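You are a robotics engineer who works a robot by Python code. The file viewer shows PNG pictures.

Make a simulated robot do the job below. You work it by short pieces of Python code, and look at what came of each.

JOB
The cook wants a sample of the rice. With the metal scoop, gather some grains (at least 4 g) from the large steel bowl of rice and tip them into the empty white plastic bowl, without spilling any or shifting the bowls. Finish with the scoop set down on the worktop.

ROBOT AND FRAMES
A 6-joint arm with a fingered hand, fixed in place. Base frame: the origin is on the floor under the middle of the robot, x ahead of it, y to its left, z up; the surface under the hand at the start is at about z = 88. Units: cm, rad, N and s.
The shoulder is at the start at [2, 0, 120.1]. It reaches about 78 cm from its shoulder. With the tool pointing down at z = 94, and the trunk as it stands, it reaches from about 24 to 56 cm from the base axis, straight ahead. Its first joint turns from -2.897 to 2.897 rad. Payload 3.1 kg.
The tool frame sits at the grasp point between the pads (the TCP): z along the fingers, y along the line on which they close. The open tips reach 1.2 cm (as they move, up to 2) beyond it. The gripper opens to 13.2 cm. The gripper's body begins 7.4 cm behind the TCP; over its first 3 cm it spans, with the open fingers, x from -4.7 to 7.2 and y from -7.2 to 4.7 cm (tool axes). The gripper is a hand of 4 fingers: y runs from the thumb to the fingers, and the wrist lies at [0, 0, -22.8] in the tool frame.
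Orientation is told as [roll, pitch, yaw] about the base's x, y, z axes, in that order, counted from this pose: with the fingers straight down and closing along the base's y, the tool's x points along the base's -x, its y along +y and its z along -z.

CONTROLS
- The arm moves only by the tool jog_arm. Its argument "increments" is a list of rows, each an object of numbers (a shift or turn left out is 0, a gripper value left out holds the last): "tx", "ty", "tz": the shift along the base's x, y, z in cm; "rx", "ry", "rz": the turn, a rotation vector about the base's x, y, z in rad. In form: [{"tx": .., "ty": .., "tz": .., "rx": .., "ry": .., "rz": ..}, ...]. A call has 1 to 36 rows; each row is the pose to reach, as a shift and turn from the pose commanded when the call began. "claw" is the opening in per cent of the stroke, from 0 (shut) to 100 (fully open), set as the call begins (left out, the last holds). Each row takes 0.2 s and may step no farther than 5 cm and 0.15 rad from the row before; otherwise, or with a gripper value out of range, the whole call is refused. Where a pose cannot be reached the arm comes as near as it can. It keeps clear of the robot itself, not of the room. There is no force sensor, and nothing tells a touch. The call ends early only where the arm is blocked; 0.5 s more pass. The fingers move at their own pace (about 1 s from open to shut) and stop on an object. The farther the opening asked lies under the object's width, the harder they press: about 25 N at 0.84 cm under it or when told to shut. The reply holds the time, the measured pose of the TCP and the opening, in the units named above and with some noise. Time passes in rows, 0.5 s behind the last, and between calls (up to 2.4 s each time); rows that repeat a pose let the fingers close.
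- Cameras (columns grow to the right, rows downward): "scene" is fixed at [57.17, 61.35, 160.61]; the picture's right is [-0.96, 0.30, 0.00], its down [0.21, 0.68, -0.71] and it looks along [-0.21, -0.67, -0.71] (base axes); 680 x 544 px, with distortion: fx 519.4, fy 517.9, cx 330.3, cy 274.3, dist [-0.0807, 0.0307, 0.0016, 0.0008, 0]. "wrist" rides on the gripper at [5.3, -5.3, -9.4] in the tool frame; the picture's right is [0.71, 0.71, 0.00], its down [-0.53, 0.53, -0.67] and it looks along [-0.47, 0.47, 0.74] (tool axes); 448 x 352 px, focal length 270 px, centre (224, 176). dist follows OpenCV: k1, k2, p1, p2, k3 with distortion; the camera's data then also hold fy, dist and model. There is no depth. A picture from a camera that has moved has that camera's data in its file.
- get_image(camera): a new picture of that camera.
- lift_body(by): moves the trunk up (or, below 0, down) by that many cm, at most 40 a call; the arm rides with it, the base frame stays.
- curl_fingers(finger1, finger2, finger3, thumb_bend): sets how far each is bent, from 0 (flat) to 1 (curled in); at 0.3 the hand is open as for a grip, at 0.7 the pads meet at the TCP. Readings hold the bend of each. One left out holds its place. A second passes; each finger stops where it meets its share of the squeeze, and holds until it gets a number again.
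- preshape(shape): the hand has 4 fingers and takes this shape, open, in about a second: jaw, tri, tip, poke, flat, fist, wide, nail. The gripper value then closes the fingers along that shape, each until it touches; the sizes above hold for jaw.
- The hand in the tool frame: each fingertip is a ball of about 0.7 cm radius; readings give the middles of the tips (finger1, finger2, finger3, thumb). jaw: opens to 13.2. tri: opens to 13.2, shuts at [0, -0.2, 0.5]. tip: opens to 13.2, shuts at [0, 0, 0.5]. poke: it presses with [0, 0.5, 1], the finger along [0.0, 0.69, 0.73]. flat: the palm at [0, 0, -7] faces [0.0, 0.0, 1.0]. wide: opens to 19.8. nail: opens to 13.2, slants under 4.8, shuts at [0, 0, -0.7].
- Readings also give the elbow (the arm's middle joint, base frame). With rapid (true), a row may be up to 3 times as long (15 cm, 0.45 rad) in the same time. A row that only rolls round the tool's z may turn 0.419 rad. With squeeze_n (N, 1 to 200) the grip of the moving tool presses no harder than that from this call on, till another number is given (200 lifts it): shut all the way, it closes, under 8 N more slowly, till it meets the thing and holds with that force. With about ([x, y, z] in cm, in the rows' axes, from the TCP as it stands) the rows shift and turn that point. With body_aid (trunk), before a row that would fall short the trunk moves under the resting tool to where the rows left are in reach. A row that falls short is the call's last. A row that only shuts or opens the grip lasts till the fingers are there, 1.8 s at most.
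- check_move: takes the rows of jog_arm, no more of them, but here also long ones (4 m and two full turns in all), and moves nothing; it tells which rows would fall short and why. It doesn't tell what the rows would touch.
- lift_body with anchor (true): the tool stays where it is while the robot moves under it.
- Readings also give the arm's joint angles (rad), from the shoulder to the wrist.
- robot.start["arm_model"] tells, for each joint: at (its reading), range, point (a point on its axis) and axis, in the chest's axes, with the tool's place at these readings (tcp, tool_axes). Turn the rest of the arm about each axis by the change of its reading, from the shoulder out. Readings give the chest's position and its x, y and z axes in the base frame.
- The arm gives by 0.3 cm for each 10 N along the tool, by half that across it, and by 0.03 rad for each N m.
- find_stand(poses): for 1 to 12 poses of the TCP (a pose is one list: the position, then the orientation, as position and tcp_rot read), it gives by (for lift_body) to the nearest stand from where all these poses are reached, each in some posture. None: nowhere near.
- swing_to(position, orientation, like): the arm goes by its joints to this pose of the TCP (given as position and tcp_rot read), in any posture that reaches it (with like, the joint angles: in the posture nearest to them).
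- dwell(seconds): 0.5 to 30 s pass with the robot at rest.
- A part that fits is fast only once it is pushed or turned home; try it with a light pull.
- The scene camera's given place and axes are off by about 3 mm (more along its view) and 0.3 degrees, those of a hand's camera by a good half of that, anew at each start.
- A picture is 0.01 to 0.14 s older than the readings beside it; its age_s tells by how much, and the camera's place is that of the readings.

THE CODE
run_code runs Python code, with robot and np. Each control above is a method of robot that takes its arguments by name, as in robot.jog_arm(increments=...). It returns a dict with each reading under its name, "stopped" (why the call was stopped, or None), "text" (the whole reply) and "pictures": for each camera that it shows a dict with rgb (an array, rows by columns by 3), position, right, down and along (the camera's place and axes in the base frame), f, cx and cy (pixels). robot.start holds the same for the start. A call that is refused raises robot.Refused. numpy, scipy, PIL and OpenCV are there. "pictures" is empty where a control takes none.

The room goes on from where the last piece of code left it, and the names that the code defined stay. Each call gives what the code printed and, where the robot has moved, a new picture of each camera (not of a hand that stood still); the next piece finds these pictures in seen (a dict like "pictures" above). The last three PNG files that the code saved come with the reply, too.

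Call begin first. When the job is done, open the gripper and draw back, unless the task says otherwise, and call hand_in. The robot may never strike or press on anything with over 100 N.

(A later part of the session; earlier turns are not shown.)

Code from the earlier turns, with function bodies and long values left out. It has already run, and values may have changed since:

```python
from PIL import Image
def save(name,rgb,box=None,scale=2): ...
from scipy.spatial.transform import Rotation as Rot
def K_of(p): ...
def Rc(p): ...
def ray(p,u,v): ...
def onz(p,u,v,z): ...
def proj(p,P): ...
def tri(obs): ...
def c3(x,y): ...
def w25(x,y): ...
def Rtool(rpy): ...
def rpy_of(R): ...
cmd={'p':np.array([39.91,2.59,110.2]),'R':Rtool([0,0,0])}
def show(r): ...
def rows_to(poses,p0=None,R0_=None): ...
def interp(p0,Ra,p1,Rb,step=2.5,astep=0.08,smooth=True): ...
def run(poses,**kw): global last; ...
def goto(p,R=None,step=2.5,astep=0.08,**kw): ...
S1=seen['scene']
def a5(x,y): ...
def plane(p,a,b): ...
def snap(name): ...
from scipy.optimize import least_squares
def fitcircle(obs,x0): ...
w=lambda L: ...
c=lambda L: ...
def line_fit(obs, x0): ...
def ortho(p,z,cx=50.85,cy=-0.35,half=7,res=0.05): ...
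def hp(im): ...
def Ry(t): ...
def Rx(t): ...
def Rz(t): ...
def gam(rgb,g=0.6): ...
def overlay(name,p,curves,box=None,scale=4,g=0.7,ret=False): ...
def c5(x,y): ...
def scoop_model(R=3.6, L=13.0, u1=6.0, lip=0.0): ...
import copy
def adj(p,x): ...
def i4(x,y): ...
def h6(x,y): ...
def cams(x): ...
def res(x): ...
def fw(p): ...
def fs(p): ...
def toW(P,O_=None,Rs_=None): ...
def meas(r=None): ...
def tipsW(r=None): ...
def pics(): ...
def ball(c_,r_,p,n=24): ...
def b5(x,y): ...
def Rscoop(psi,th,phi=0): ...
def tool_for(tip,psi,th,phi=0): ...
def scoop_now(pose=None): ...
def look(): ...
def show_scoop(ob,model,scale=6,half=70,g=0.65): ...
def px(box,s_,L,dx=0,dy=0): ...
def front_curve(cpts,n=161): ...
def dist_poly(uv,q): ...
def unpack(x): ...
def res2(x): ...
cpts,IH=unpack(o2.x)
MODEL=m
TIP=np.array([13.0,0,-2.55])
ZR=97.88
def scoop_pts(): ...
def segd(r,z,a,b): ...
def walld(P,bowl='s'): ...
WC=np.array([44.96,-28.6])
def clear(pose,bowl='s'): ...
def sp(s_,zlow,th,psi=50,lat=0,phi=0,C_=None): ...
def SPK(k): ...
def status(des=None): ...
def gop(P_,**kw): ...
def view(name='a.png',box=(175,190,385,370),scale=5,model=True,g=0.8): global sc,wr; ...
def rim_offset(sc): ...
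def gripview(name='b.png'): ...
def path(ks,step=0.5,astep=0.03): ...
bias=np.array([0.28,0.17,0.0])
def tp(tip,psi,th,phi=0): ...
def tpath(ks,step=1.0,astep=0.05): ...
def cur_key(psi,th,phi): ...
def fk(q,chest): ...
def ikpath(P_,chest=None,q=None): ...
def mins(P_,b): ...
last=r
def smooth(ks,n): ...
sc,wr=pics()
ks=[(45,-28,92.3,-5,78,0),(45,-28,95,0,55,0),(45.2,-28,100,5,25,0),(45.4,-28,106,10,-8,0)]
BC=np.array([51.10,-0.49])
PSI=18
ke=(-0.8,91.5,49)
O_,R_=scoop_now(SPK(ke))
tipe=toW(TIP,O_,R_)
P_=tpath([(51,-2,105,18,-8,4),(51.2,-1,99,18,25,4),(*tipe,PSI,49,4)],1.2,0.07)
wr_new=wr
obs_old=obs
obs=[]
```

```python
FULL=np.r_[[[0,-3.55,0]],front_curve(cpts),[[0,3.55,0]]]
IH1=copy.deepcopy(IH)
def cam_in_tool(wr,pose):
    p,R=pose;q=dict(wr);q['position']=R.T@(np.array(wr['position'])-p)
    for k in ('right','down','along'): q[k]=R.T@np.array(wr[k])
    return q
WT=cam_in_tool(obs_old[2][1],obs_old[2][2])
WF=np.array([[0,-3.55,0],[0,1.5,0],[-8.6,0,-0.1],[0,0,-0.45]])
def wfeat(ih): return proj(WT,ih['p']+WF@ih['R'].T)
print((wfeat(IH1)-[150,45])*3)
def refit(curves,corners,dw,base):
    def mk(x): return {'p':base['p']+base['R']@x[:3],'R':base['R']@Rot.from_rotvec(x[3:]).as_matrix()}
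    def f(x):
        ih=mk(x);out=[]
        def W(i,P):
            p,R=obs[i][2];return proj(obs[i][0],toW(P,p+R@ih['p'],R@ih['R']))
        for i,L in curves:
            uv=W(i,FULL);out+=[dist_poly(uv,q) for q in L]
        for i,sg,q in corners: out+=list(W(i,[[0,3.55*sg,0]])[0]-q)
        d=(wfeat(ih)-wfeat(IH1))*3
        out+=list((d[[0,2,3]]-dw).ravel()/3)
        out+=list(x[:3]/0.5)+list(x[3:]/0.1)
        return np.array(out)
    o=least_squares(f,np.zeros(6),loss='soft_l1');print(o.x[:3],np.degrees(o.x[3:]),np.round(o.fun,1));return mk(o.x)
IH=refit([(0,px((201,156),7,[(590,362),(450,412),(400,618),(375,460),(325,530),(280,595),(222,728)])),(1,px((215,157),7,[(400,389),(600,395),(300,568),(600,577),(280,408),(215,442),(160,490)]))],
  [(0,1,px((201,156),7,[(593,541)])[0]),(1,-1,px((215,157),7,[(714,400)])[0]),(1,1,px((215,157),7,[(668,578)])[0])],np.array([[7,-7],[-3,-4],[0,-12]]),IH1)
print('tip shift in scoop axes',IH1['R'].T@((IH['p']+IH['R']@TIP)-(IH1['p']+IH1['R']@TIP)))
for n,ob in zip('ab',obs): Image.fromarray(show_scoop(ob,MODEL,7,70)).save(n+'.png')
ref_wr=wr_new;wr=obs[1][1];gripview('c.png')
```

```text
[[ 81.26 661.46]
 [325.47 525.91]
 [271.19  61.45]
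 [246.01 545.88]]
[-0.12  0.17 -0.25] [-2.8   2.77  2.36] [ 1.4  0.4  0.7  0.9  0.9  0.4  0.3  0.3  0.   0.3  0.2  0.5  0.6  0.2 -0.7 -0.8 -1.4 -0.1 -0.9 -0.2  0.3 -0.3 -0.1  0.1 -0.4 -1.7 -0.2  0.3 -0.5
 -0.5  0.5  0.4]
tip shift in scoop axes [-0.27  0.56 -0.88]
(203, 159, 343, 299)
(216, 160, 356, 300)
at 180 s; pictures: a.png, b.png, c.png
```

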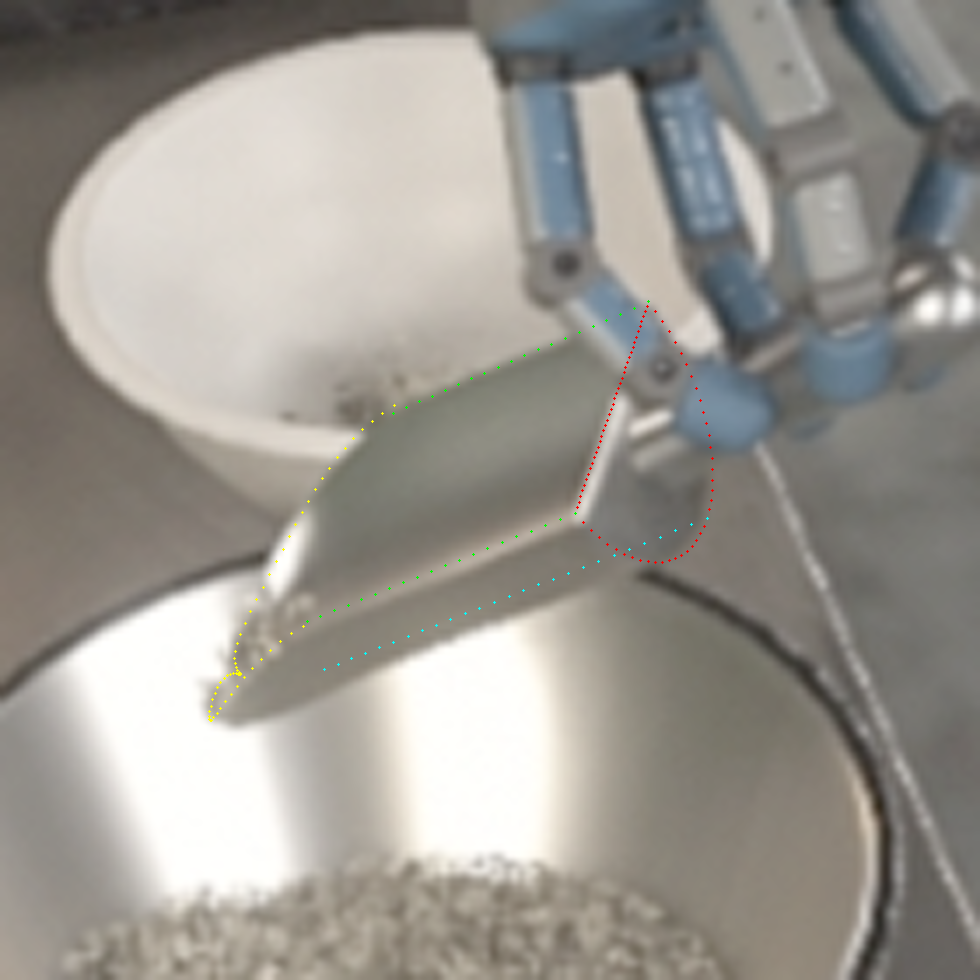

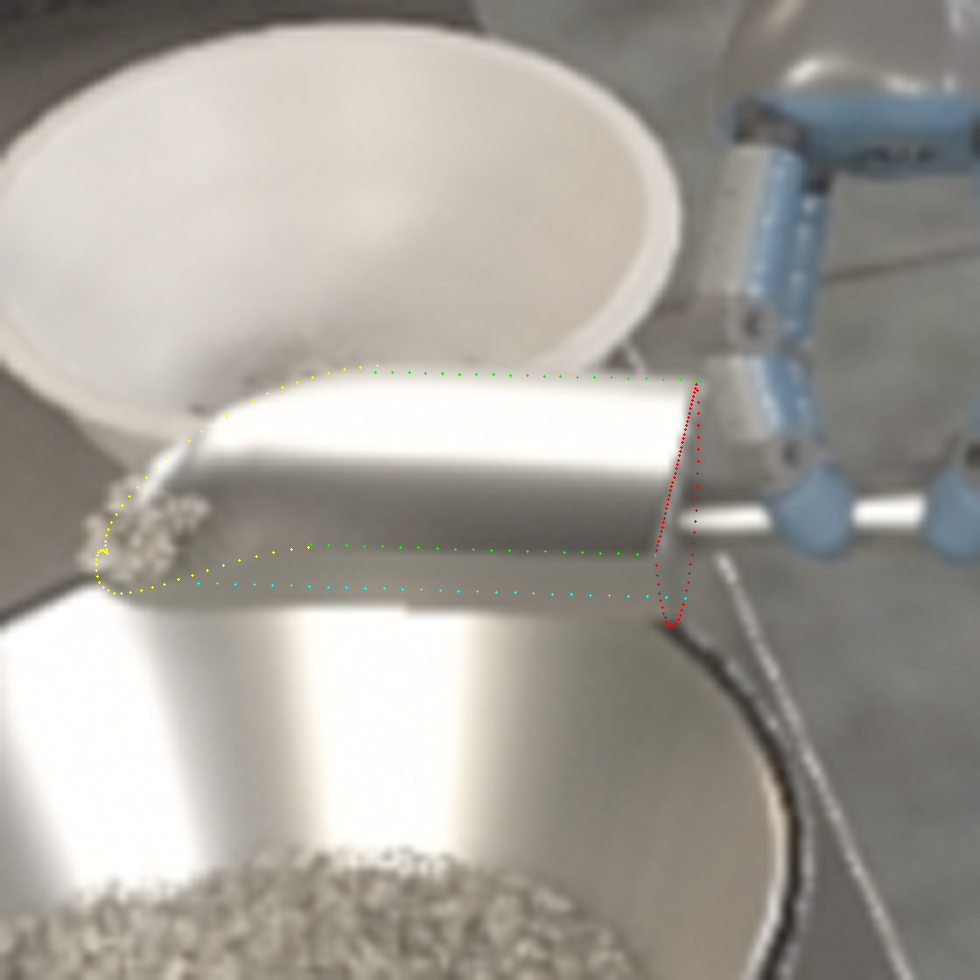

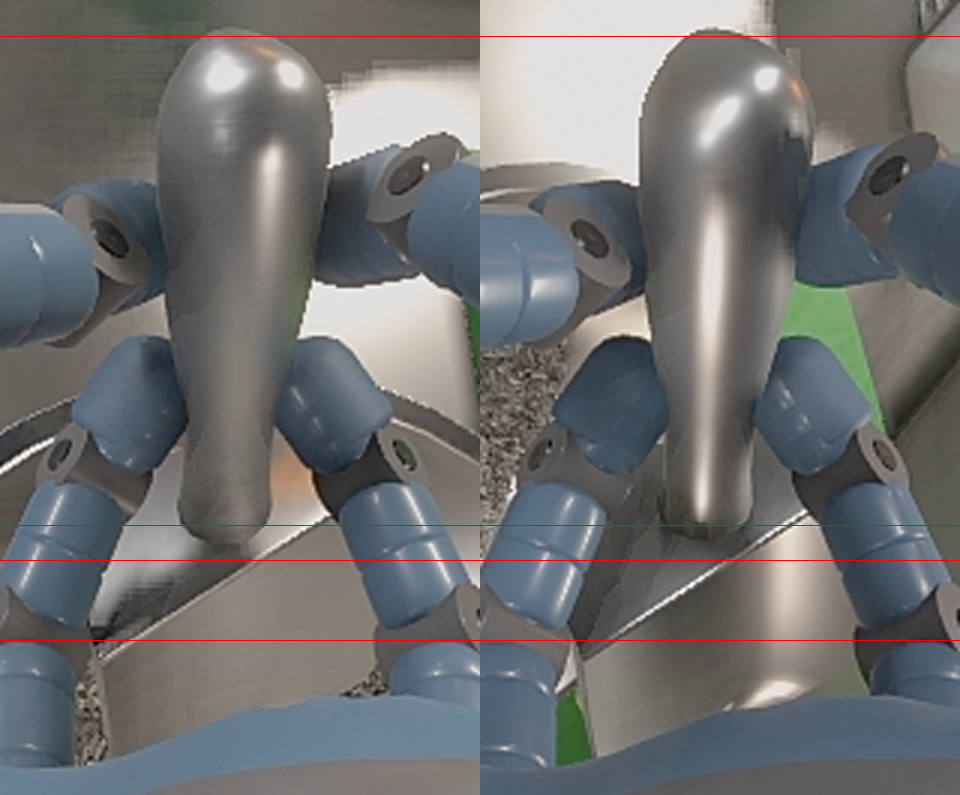

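```python
PSI=22
ke=(-0.8,91.5,49)
O_,R_=scoop_now(SPK(ke));tipe=toW(TIP,O_,R_)
goto(*tp([51.5,-1,104],PSI,35,4))
P_=tpath([(51.5,-1,104,PSI,35,4),(*tipe,PSI,49,4)],1.5,0.07);print(mins(P_,'s'))
run(P_);status(SPK(ke))
view('a.png');ref_wr=wr
ks=[ke,(-0.9,89.2,49),(-0.6,88.75,48),(0.4,88.62,45),(2.3,88.55,40),(4.5,88.5,36)]
print(mins(path(ks),'s'))
run(path(ks,0.55));status(SPK(ks[-1]))
view('b.png',model=True,g=0.65);print(rim_offset(sc),last['fingertips'])
gripview('c.png')
```

```text
{'time_s': 184.3, 'stopped': None, 'position': [46.6, 11.37, 115.39], 'tcp_rot': [-0.15, 0.801, -2.241], 'grip_width': 2.84, 'joint angles': [0.096, 0.246, 0.0, 1.438, 0.805, 1.223, 0.316], 'bend': [0.62, 0.65, 0.66, 0.62]}
{'front': 5.4, 'back': 3.02, 'hand': 5.11}
{'time_s': 186.7, 'stopped': None, 'position': [47.26, 9.57, 105.88], 'tcp_rot': [-0.49, 0.893, -2.497], 'grip_width': 2.85, 'joint angles': [0.211, 0.435, 0.0, 1.641, 1.086, 1.213, -0.019], 'bend': [0.62, 0.65, 0.66, 0.62]}
tip [51.06  0.17 91.59] s -0.63 pitch 49.1 {'low': 91.55, 'front': 5.84, 'back': 3.26, 'hand': 5.22}
err [ 0.03 -0.2   0.07] [0.02 0.22 0.06]
{'front': 3.6, 'back': 1.38, 'hand': 1.45}
{'time_s': 190.8, 'stopped': None, 'position': [48.31, 7.68, 100.27], 'tcp_rot': [-0.164, 0.806, -2.254], 'grip_width': 2.85, 'joint angles': [0.188, 0.459, 0.0, 1.703, 0.995, 0.998, -0.159], 'bend': [0.62, 0.65, 0.66, 0.62]}
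tip [53.21 -4.52 88.68] s 4.53 pitch 35.8 {'low': 88.52, 'front': 3.65, 'back': 2.88, 'hand': 1.61}
err [ 0.2   0.08 -0.01] [-0.21  0.1  -0.15]
[0.1, 0.06, 0.08, 0.02, 0.0, -1.5, -0.08] [[2.12, -0.02, 0.28], [-0.01, 1.68, 0.39], [-1.64, -0.02, 0.27], [-0.03, -1.72, 0.42]]
at 192 s; pictures: scene, wrist, a.png, b.png, c.png
```

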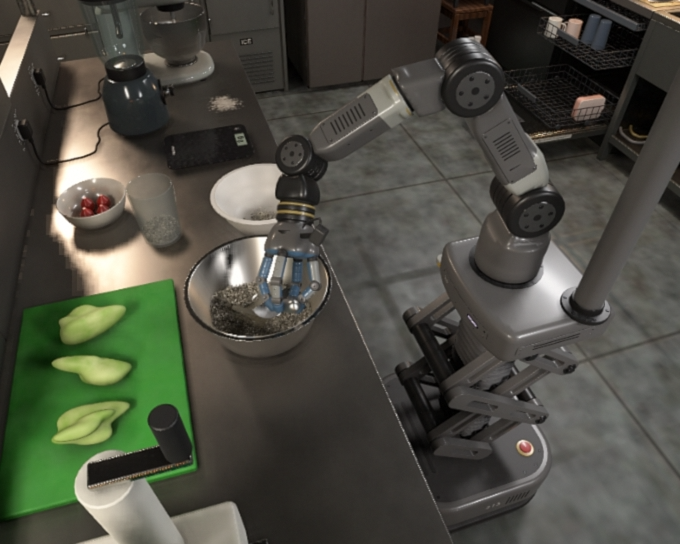

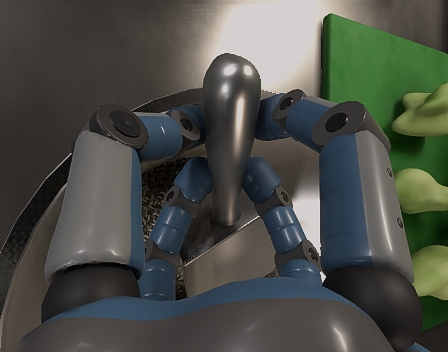

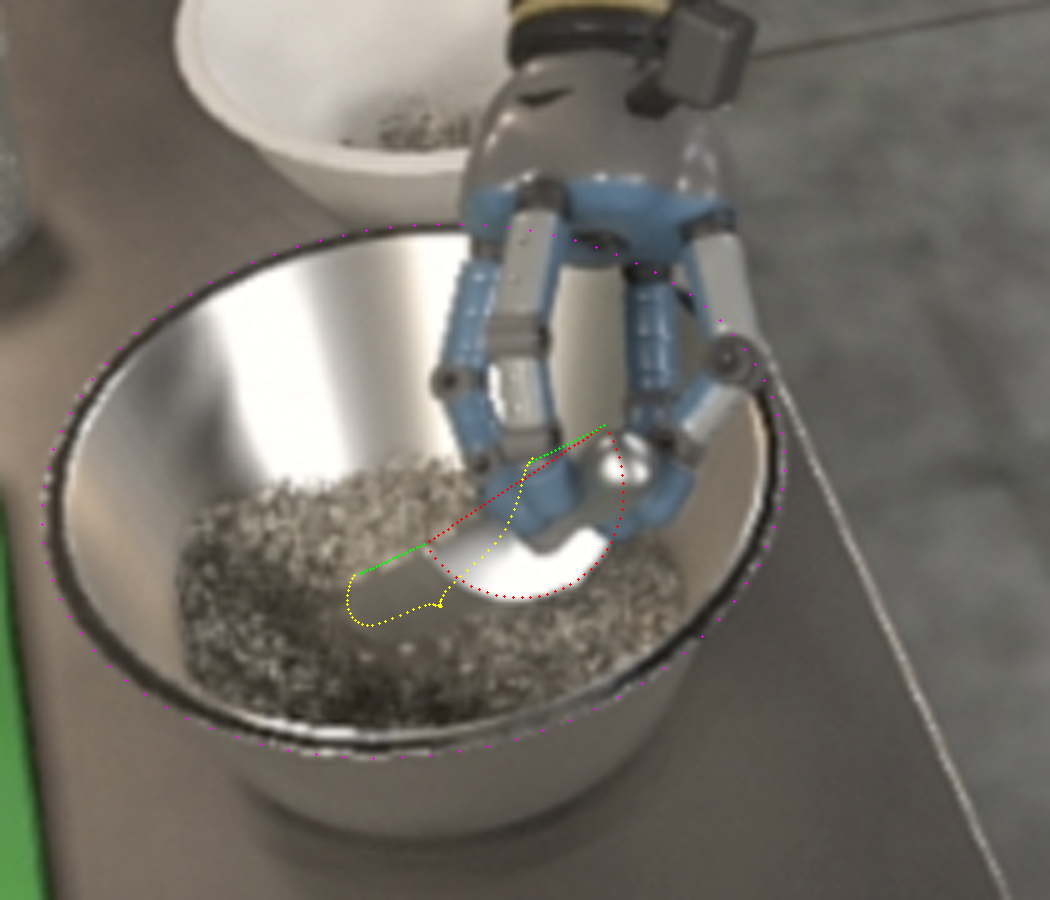

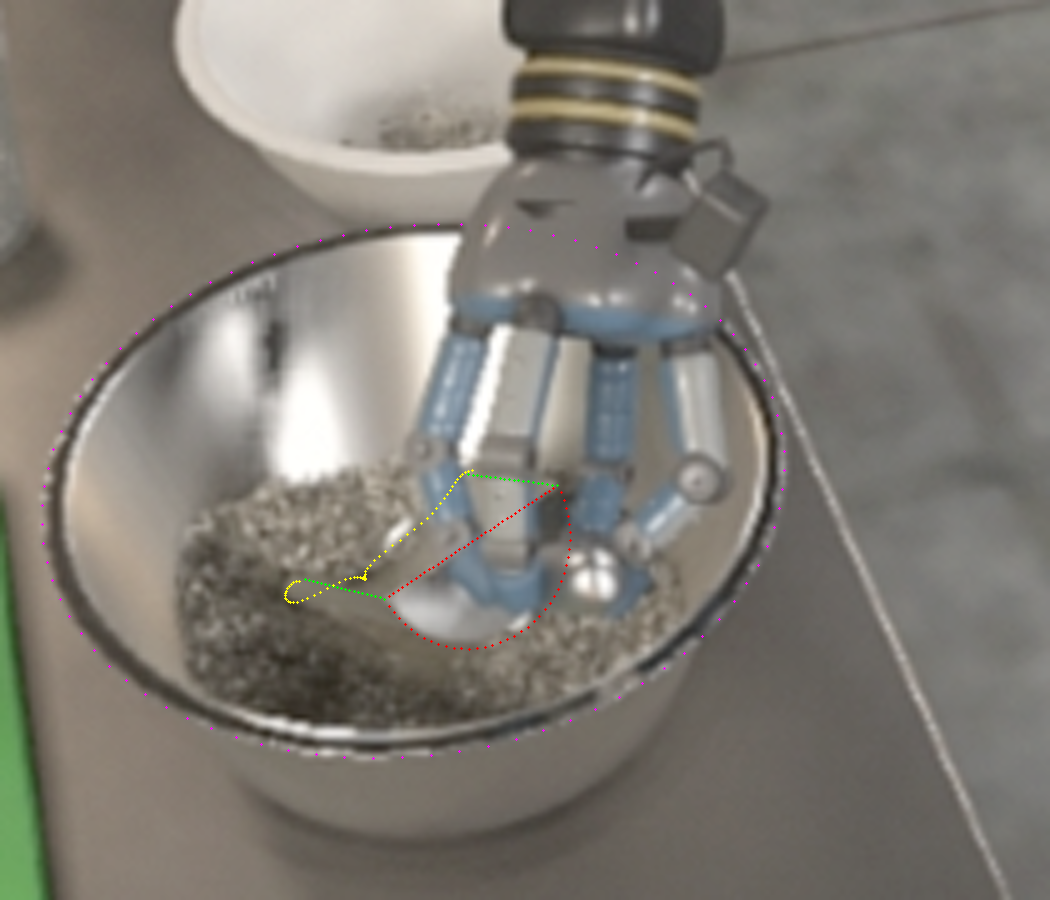

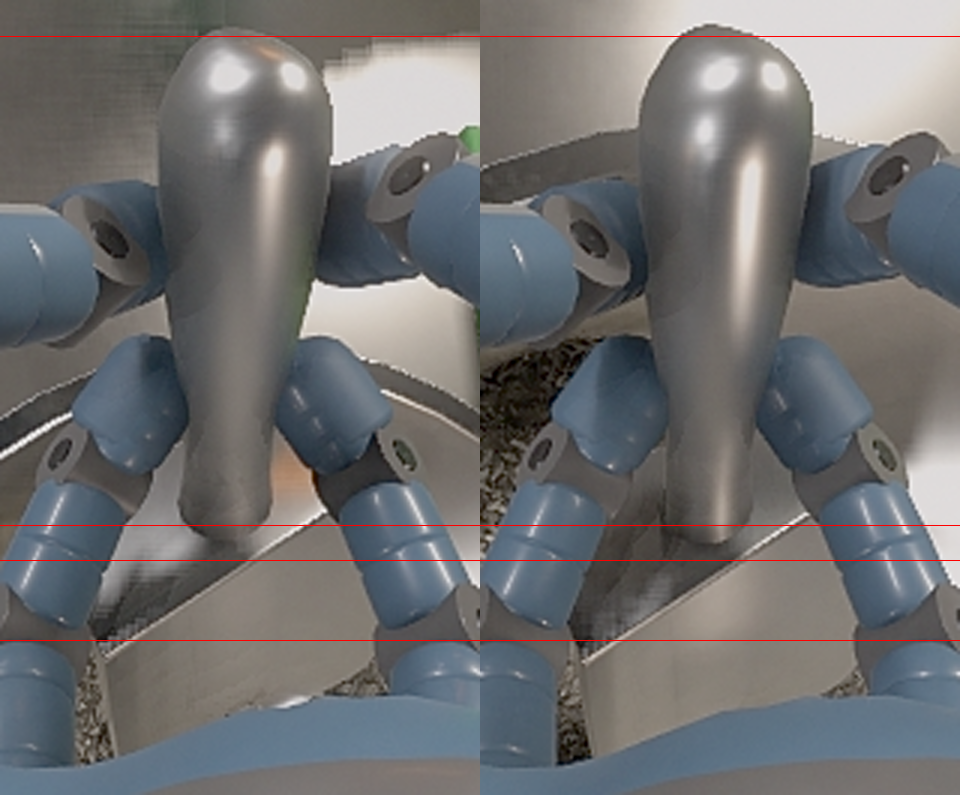

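```python
ks=[(4.5,88.5,36),(6.8,88.55,30.8),(7.0,88.95,28),(7.6,90.1,24),(8.4,92,17.8),(9.1,94.2,10.8),(9.4,96.5,4.3),(9.2,99.3,-3),(8,103,-10)]
P_=path(ks,0.55,0.035);print(len(P_),mins(P_,'s'),np.abs(np.diff(ikpath(P_),axis=0)).max(0))
run(P_);status(SPK(ks[-1]))
view('a.png',box=(175,160,385,370),model=False,g=0.8);print(rim_offset(sc),last['fingertips'])
gripview('c.png')
```

```text
38 {'front': 1.38, 'back': 1.84, 'hand': 1.25} [0.01 0.01 0.01 0.05 0.03 0.04 0.  ]
{'time_s': 203.2, 'stopped': None, 'position': [47.85, 8.41, 103.32], 'tcp_rot': [0.545, 0.269, -1.864], 'grip_width': 2.86, 'joint angles': [-0.204, 0.173, 0.0, 1.874, -0.103, 0.496, 0.648], 'bend': [0.62, 0.65, 0.66, 0.62]}
tip [ 54.41  -7.79 104.64] s 8.01 pitch -9.9 {'low': 101.49, 'front': 7.27, 'back': 4.19, 'hand': 3.2}
err [0.06 0.02 0.08] [ 0.17 -0.03 -0.08]
[0.1, 0.08, 0.08, 0.04, 0.0, -0.02, -0.08] [[2.17, -0.02, 0.29], [-0.01, 1.68, 0.39], [-1.64, -0.02, 0.27], [-0.03, -1.72, 0.42]]
at 203 s; pictures: scene, wrist, a.png, c.png
```

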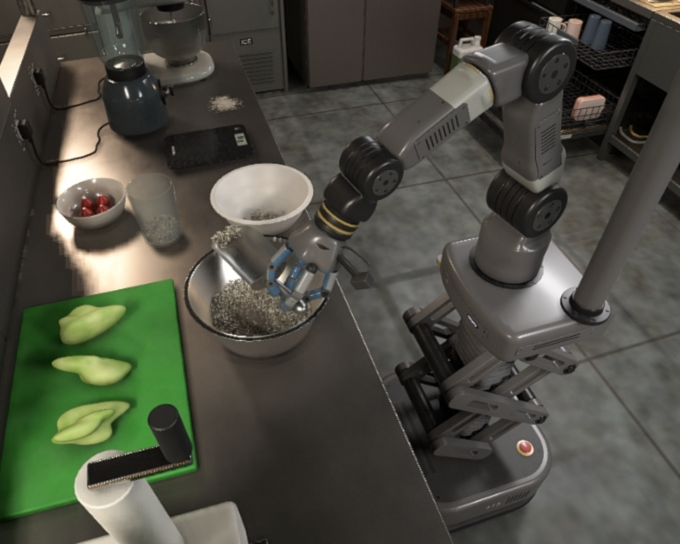

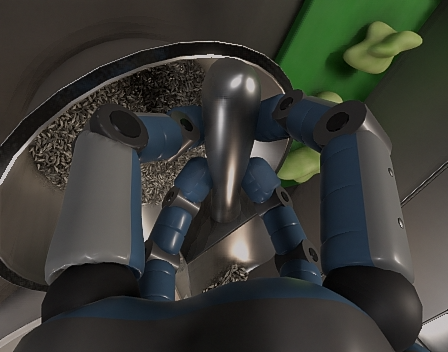

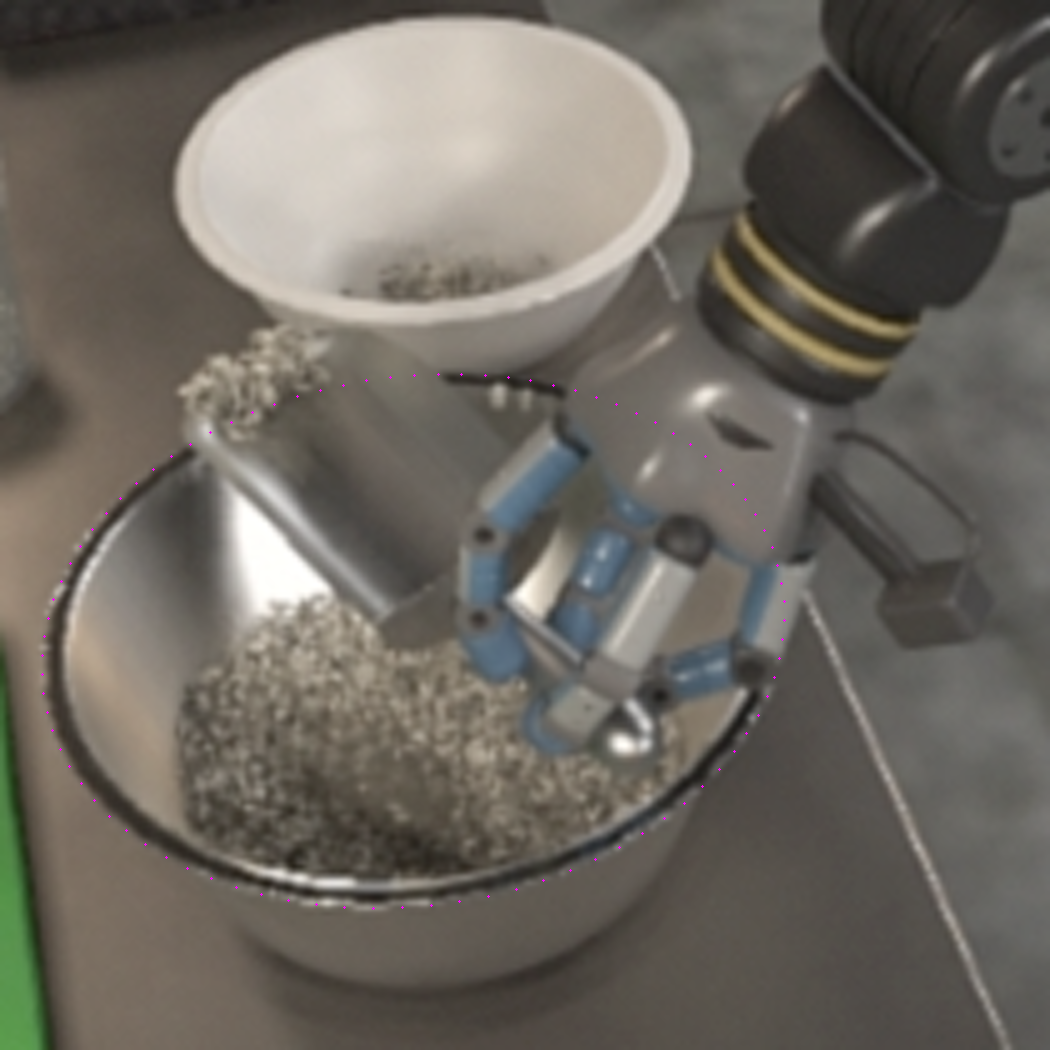

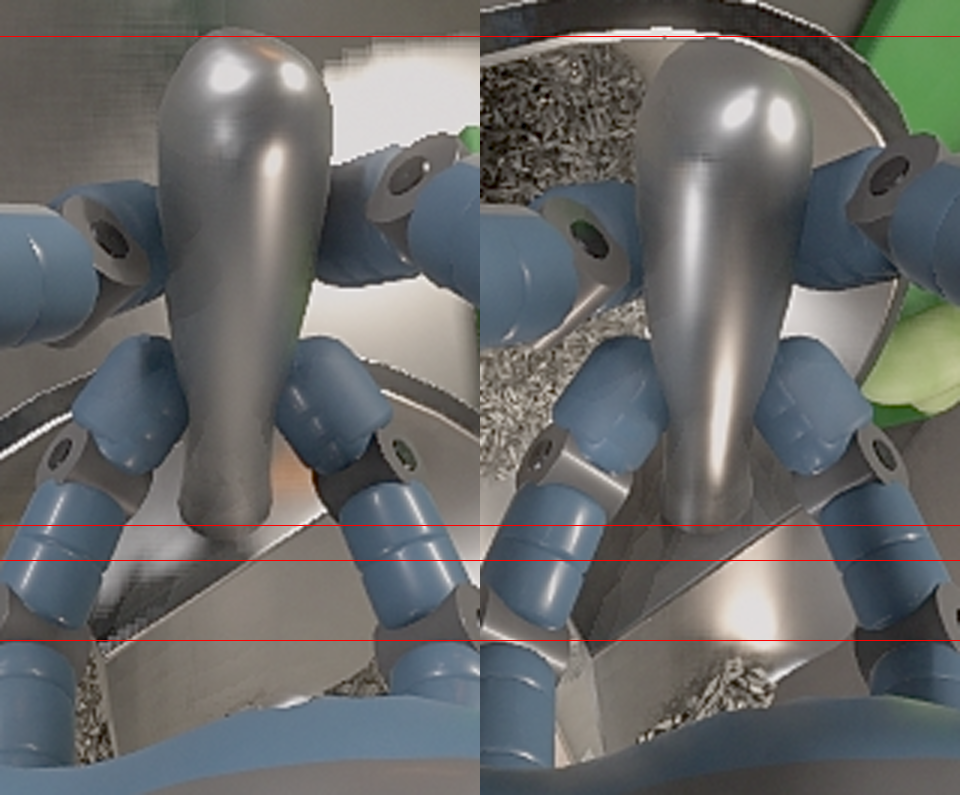

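```python
def sag(ih,pitch,roll):
    c0=np.array([-4.6,0,-0.7]);cT=ih['p']+ih['R']@c0
    lat=np.cross([0,0,1.],ih['R'][:,0]);lat/=np.linalg.norm(lat)   # turning about it takes the tip towards tool +z
    Rn=Rot.from_rotvec(-lat*np.radians(pitch)).as_matrix()@ih['R']@Rot.from_rotvec([np.radians(roll),0,0]).as_matrix()
    return {'p':cT-Rn@c0,'R':Rn}
IH2=copy.deepcopy(IH)
t_=sag(IH2,3,-2.5);print((wfeat(t_)-wfeat(IH2))*3,(t_['p']+t_['R']@TIP)-(IH2['p']+IH2['R']@TIP))
IH=t_
ref_wr=wr
O_,R_=scoop_now((cmd['p']-bias,cmd['R']));tip=toW(TIP,O_,R_)
P_=interp(cmd['p'],cmd['R'],*tp((52.5,-5,113),20,-34,0),step=1.2,astep=0.06);print(len(P_),mins(P_,'s'),np.abs(np.diff(ikpath(P_),axis=0)).max(0))
run(P_)
view('a.png',box=(175,140,385,370),model=True,g=0.8)
gripview('c.png')
```

```text
[[  9.43  -3.47]
 [ -2.25 -13.53]
 [  2.58   9.29]
 [  0.18 -10.49]] [ 0.03 -0.12  0.87]
12 {'front': 6.7, 'back': 4.25, 'hand': 3.12} [0.04 0.01 0.02 0.17 0.03 0.16 0.  ]
{'time_s': 206.3, 'stopped': None, 'position': [47.14, 9.44, 104.69], 'tcp_rot': [0.917, -0.04, -1.837], 'grip_width': 2.84, 'joint angles': [-0.483, 0.154, 0.0, 2.046, -1.292, 0.618, 1.723], 'bend': [0.62, 0.65, 0.66, 0.62]}
at 206 s; pictures: scene, wrist, a.png, c.png
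```

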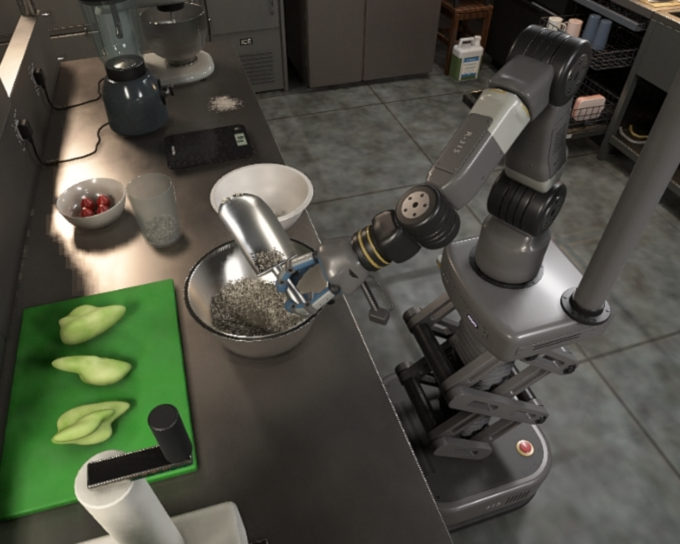

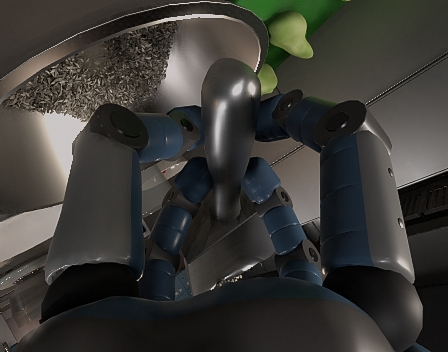

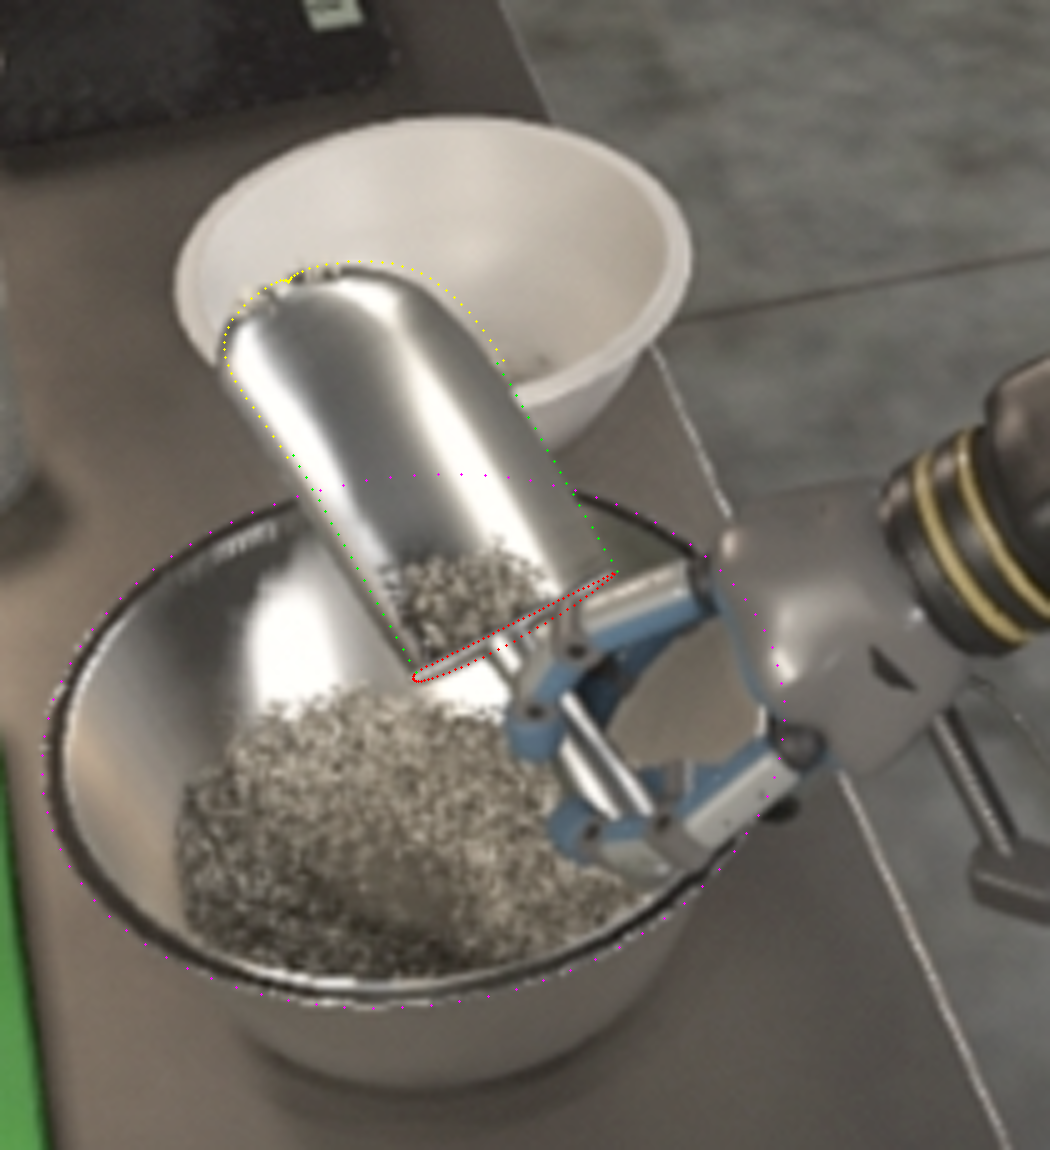

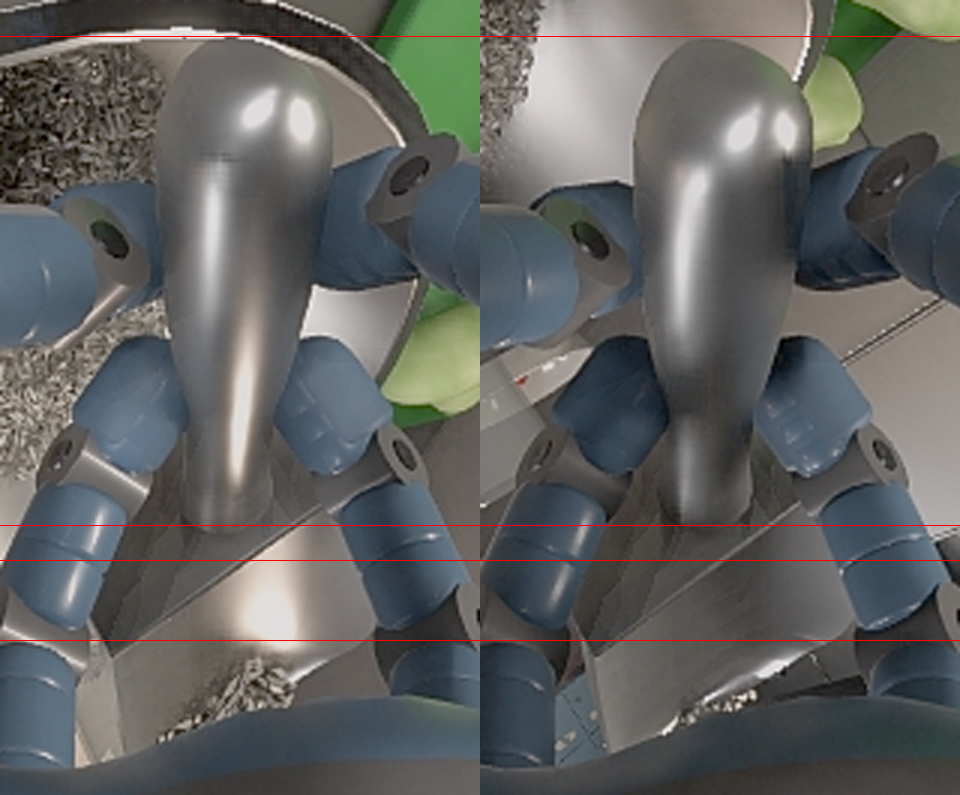

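```python
ks=[(52.5,-5,113,20,-34,0),(52,-4.5,107,15,-13,0),(51.5,-4,100,15,10,0),(51.5,-4,100,15,10.1,0),(51.5,-4,100,15,10.2,0),(51,-4,103.3,15,-6,0)]
P_=tpath(ks,1.4,0.08);print(len(P_),mins(P_,'s'),np.abs(np.diff(ikpath(P_),axis=0)).max(0))
Pc=smooth([ks[-1],(45.4,-27.5,103.3,10,-6,0)],20);print(mins(Pc,'s'),mins(Pc,'w'),np.abs(np.diff(ikpath(P_+Pc)[len(P_):],axis=0)).max(0))
kp=[(45.4,-27.5,103.3,10,-6,0),(45.3,-28,100,8,8,0),(45.2,-28.3,96.3,5,22,0),(45,-28,93.2,2,36,0),(45,-27.8,92.5,-3,55,0),(45,-28.2,92.7,-15,80,0),(45,-28.6,93,-30,108,0)]
Pp=tpath(kp,1.2,0.06);Q=ikpath(P_+Pc+Pp)[len(P_)+len(Pc):]
print(len(Pp),Q.min(0),Q.max(0),np.abs(np.diff(Q,axis=0)).max(0),mins(Pp,'s'),mins(Pp,'w'),'wrist end',Pp[-1][0]-22.8*Pp[-1][1][:,2])
run(P_);run(Pc)
view('a.png',box=(175,110,385,340),model=True,g=0.8)
gripview('c.png')
```

```text
17 {'front': 8.2, 'back': 3.67, 'hand': 3.29} [0.05 0.01 0.03 0.23 0.04 0.2  0.  ]
{'front': 4.09, 'back': 3.14, 'hand': 2.88} {'front': 6.17, 'back': 5.52, 'hand': 7.89} [0.06 0.02 0.03 0.13 0.02 0.17 0.  ]
40 [ 0.38  0.01  1.28  0.66  0.42 -0.3   0.  ] [1.15 0.88 2.14 1.76 1.64 0.3  0.  ] [0.03 0.03 0.05 0.04 0.05 0.04 0.  ] {'front': 11.23, 'back': 4.37, 'hand': 3.15} {'front': 4.07, 'back': 2.44, 'hand': 6.4} wrist end [ 20.55 -41.96 104.85]
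{'time_s': 210.4, 'stopped': None, 'position': [46.41, 12.77, 103.17], 'tcp_rot': [0.618, 0.361, -1.974], 'grip_width': 2.84, 'joint angles': [-0.382, 0.134, 0.0, 1.99, -0.564, 0.396, 1.358], 'bend': [0.63, 0.65, 0.66, 0.62]}
{'time_s': 214.9, 'stopped': None, 'position': [42.1, -10.34, 103.27], 'tcp_rot': [0.623, 0.355, -2.061], 'grip_width': 2.52, 'joint angles': [0.368, -0.023, 0.0, 2.176, 0.616, 0.375, -0.272], 'bend': [0.7, 0.66, 0.67, 0.65]}
at 216 s; pictures: scene, wrist, a.png, c.png
```

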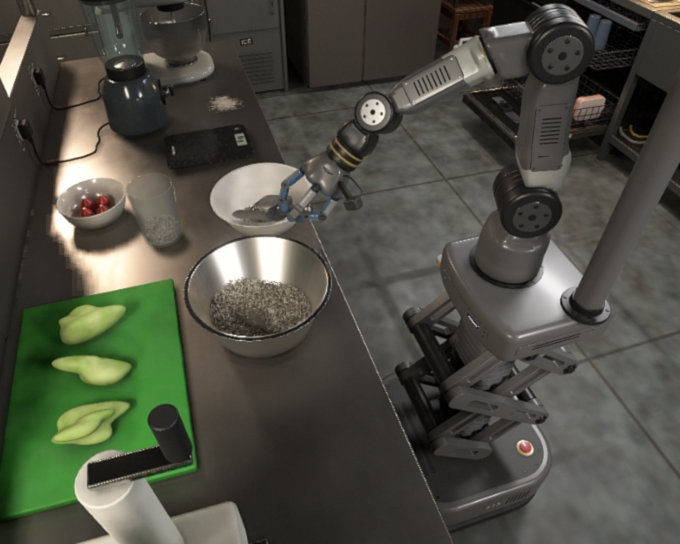

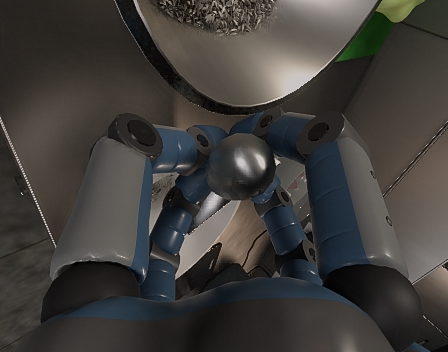

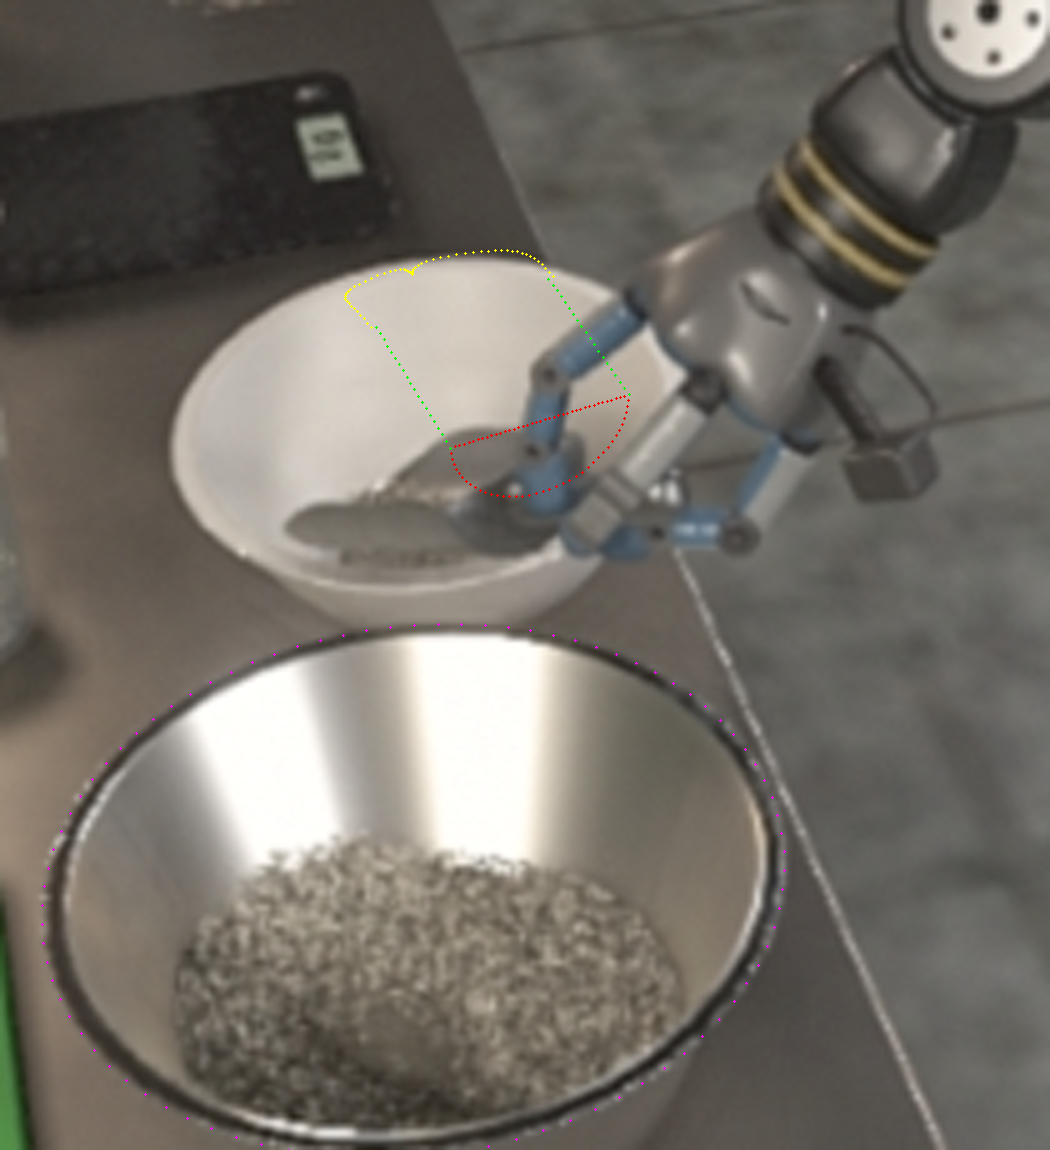

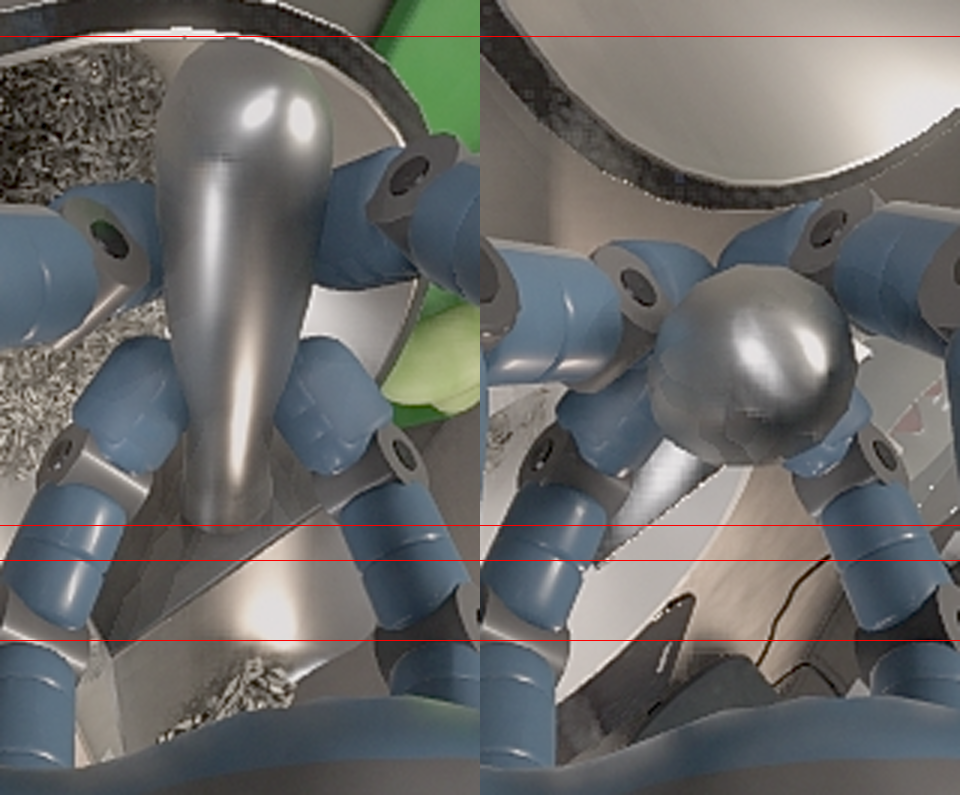

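```python
print(last['text'])
sc=fs(seen['scene']);wr=fw(seen['wrist'])
wrim=np.array([[WC[0]+10.87*np.cos(t),WC[1]+10.87*np.sin(t),95.73] for t in np.linspace(0,2*np.pi,90)])
overlay('a.png',sc,[],(200,150,345,250),8,0.9)
a=overlay('',fs(S1),[(wrim,(255,0,255))],(200,150,345,250),6,0.9,True);b=overlay('',sc,[(wrim,(255,0,255))],(200,150,345,250),6,0.9,True)
Image.fromarray(np.r_[a,b]).save('b.png')
save('c.png',gam(wr['rgb'],0.6),(90,80,370,320),4)
```

```text
time_s: 214.9
position: [42.1, -10.34, 103.27]
tcp_rot: [0.623, 0.355, -2.061]
grip_width: 2.52
shape: jaw
bend: [0.7, 0.66, 0.67, 0.65]
fingertips: [[1.1, -0.03, -0.04], [0.07, 1.6, 0.28], [-1.53, 0.04, 0.24], [0.01, -0.71, -0.12]]
joint angles: [0.368, -0.023, 0.0, 2.176, 0.616, 0.375, -0.272]
elbow: [4.44, -1.29, 132.94]
joints allow a turn about the tool's z of: [3.316, -2.618]
trunk travel left (down, up): [-17.5, 21.1]
chest position: [-0.01, 0.02, 105.11]
chest axes: [[1.0, 0.0, -0.0006], [0.0, 1.0, -0.0005], [0.0006, 0.0005, 1.0]]
at 216 s; pictures: a.png, b.png, c.png
```

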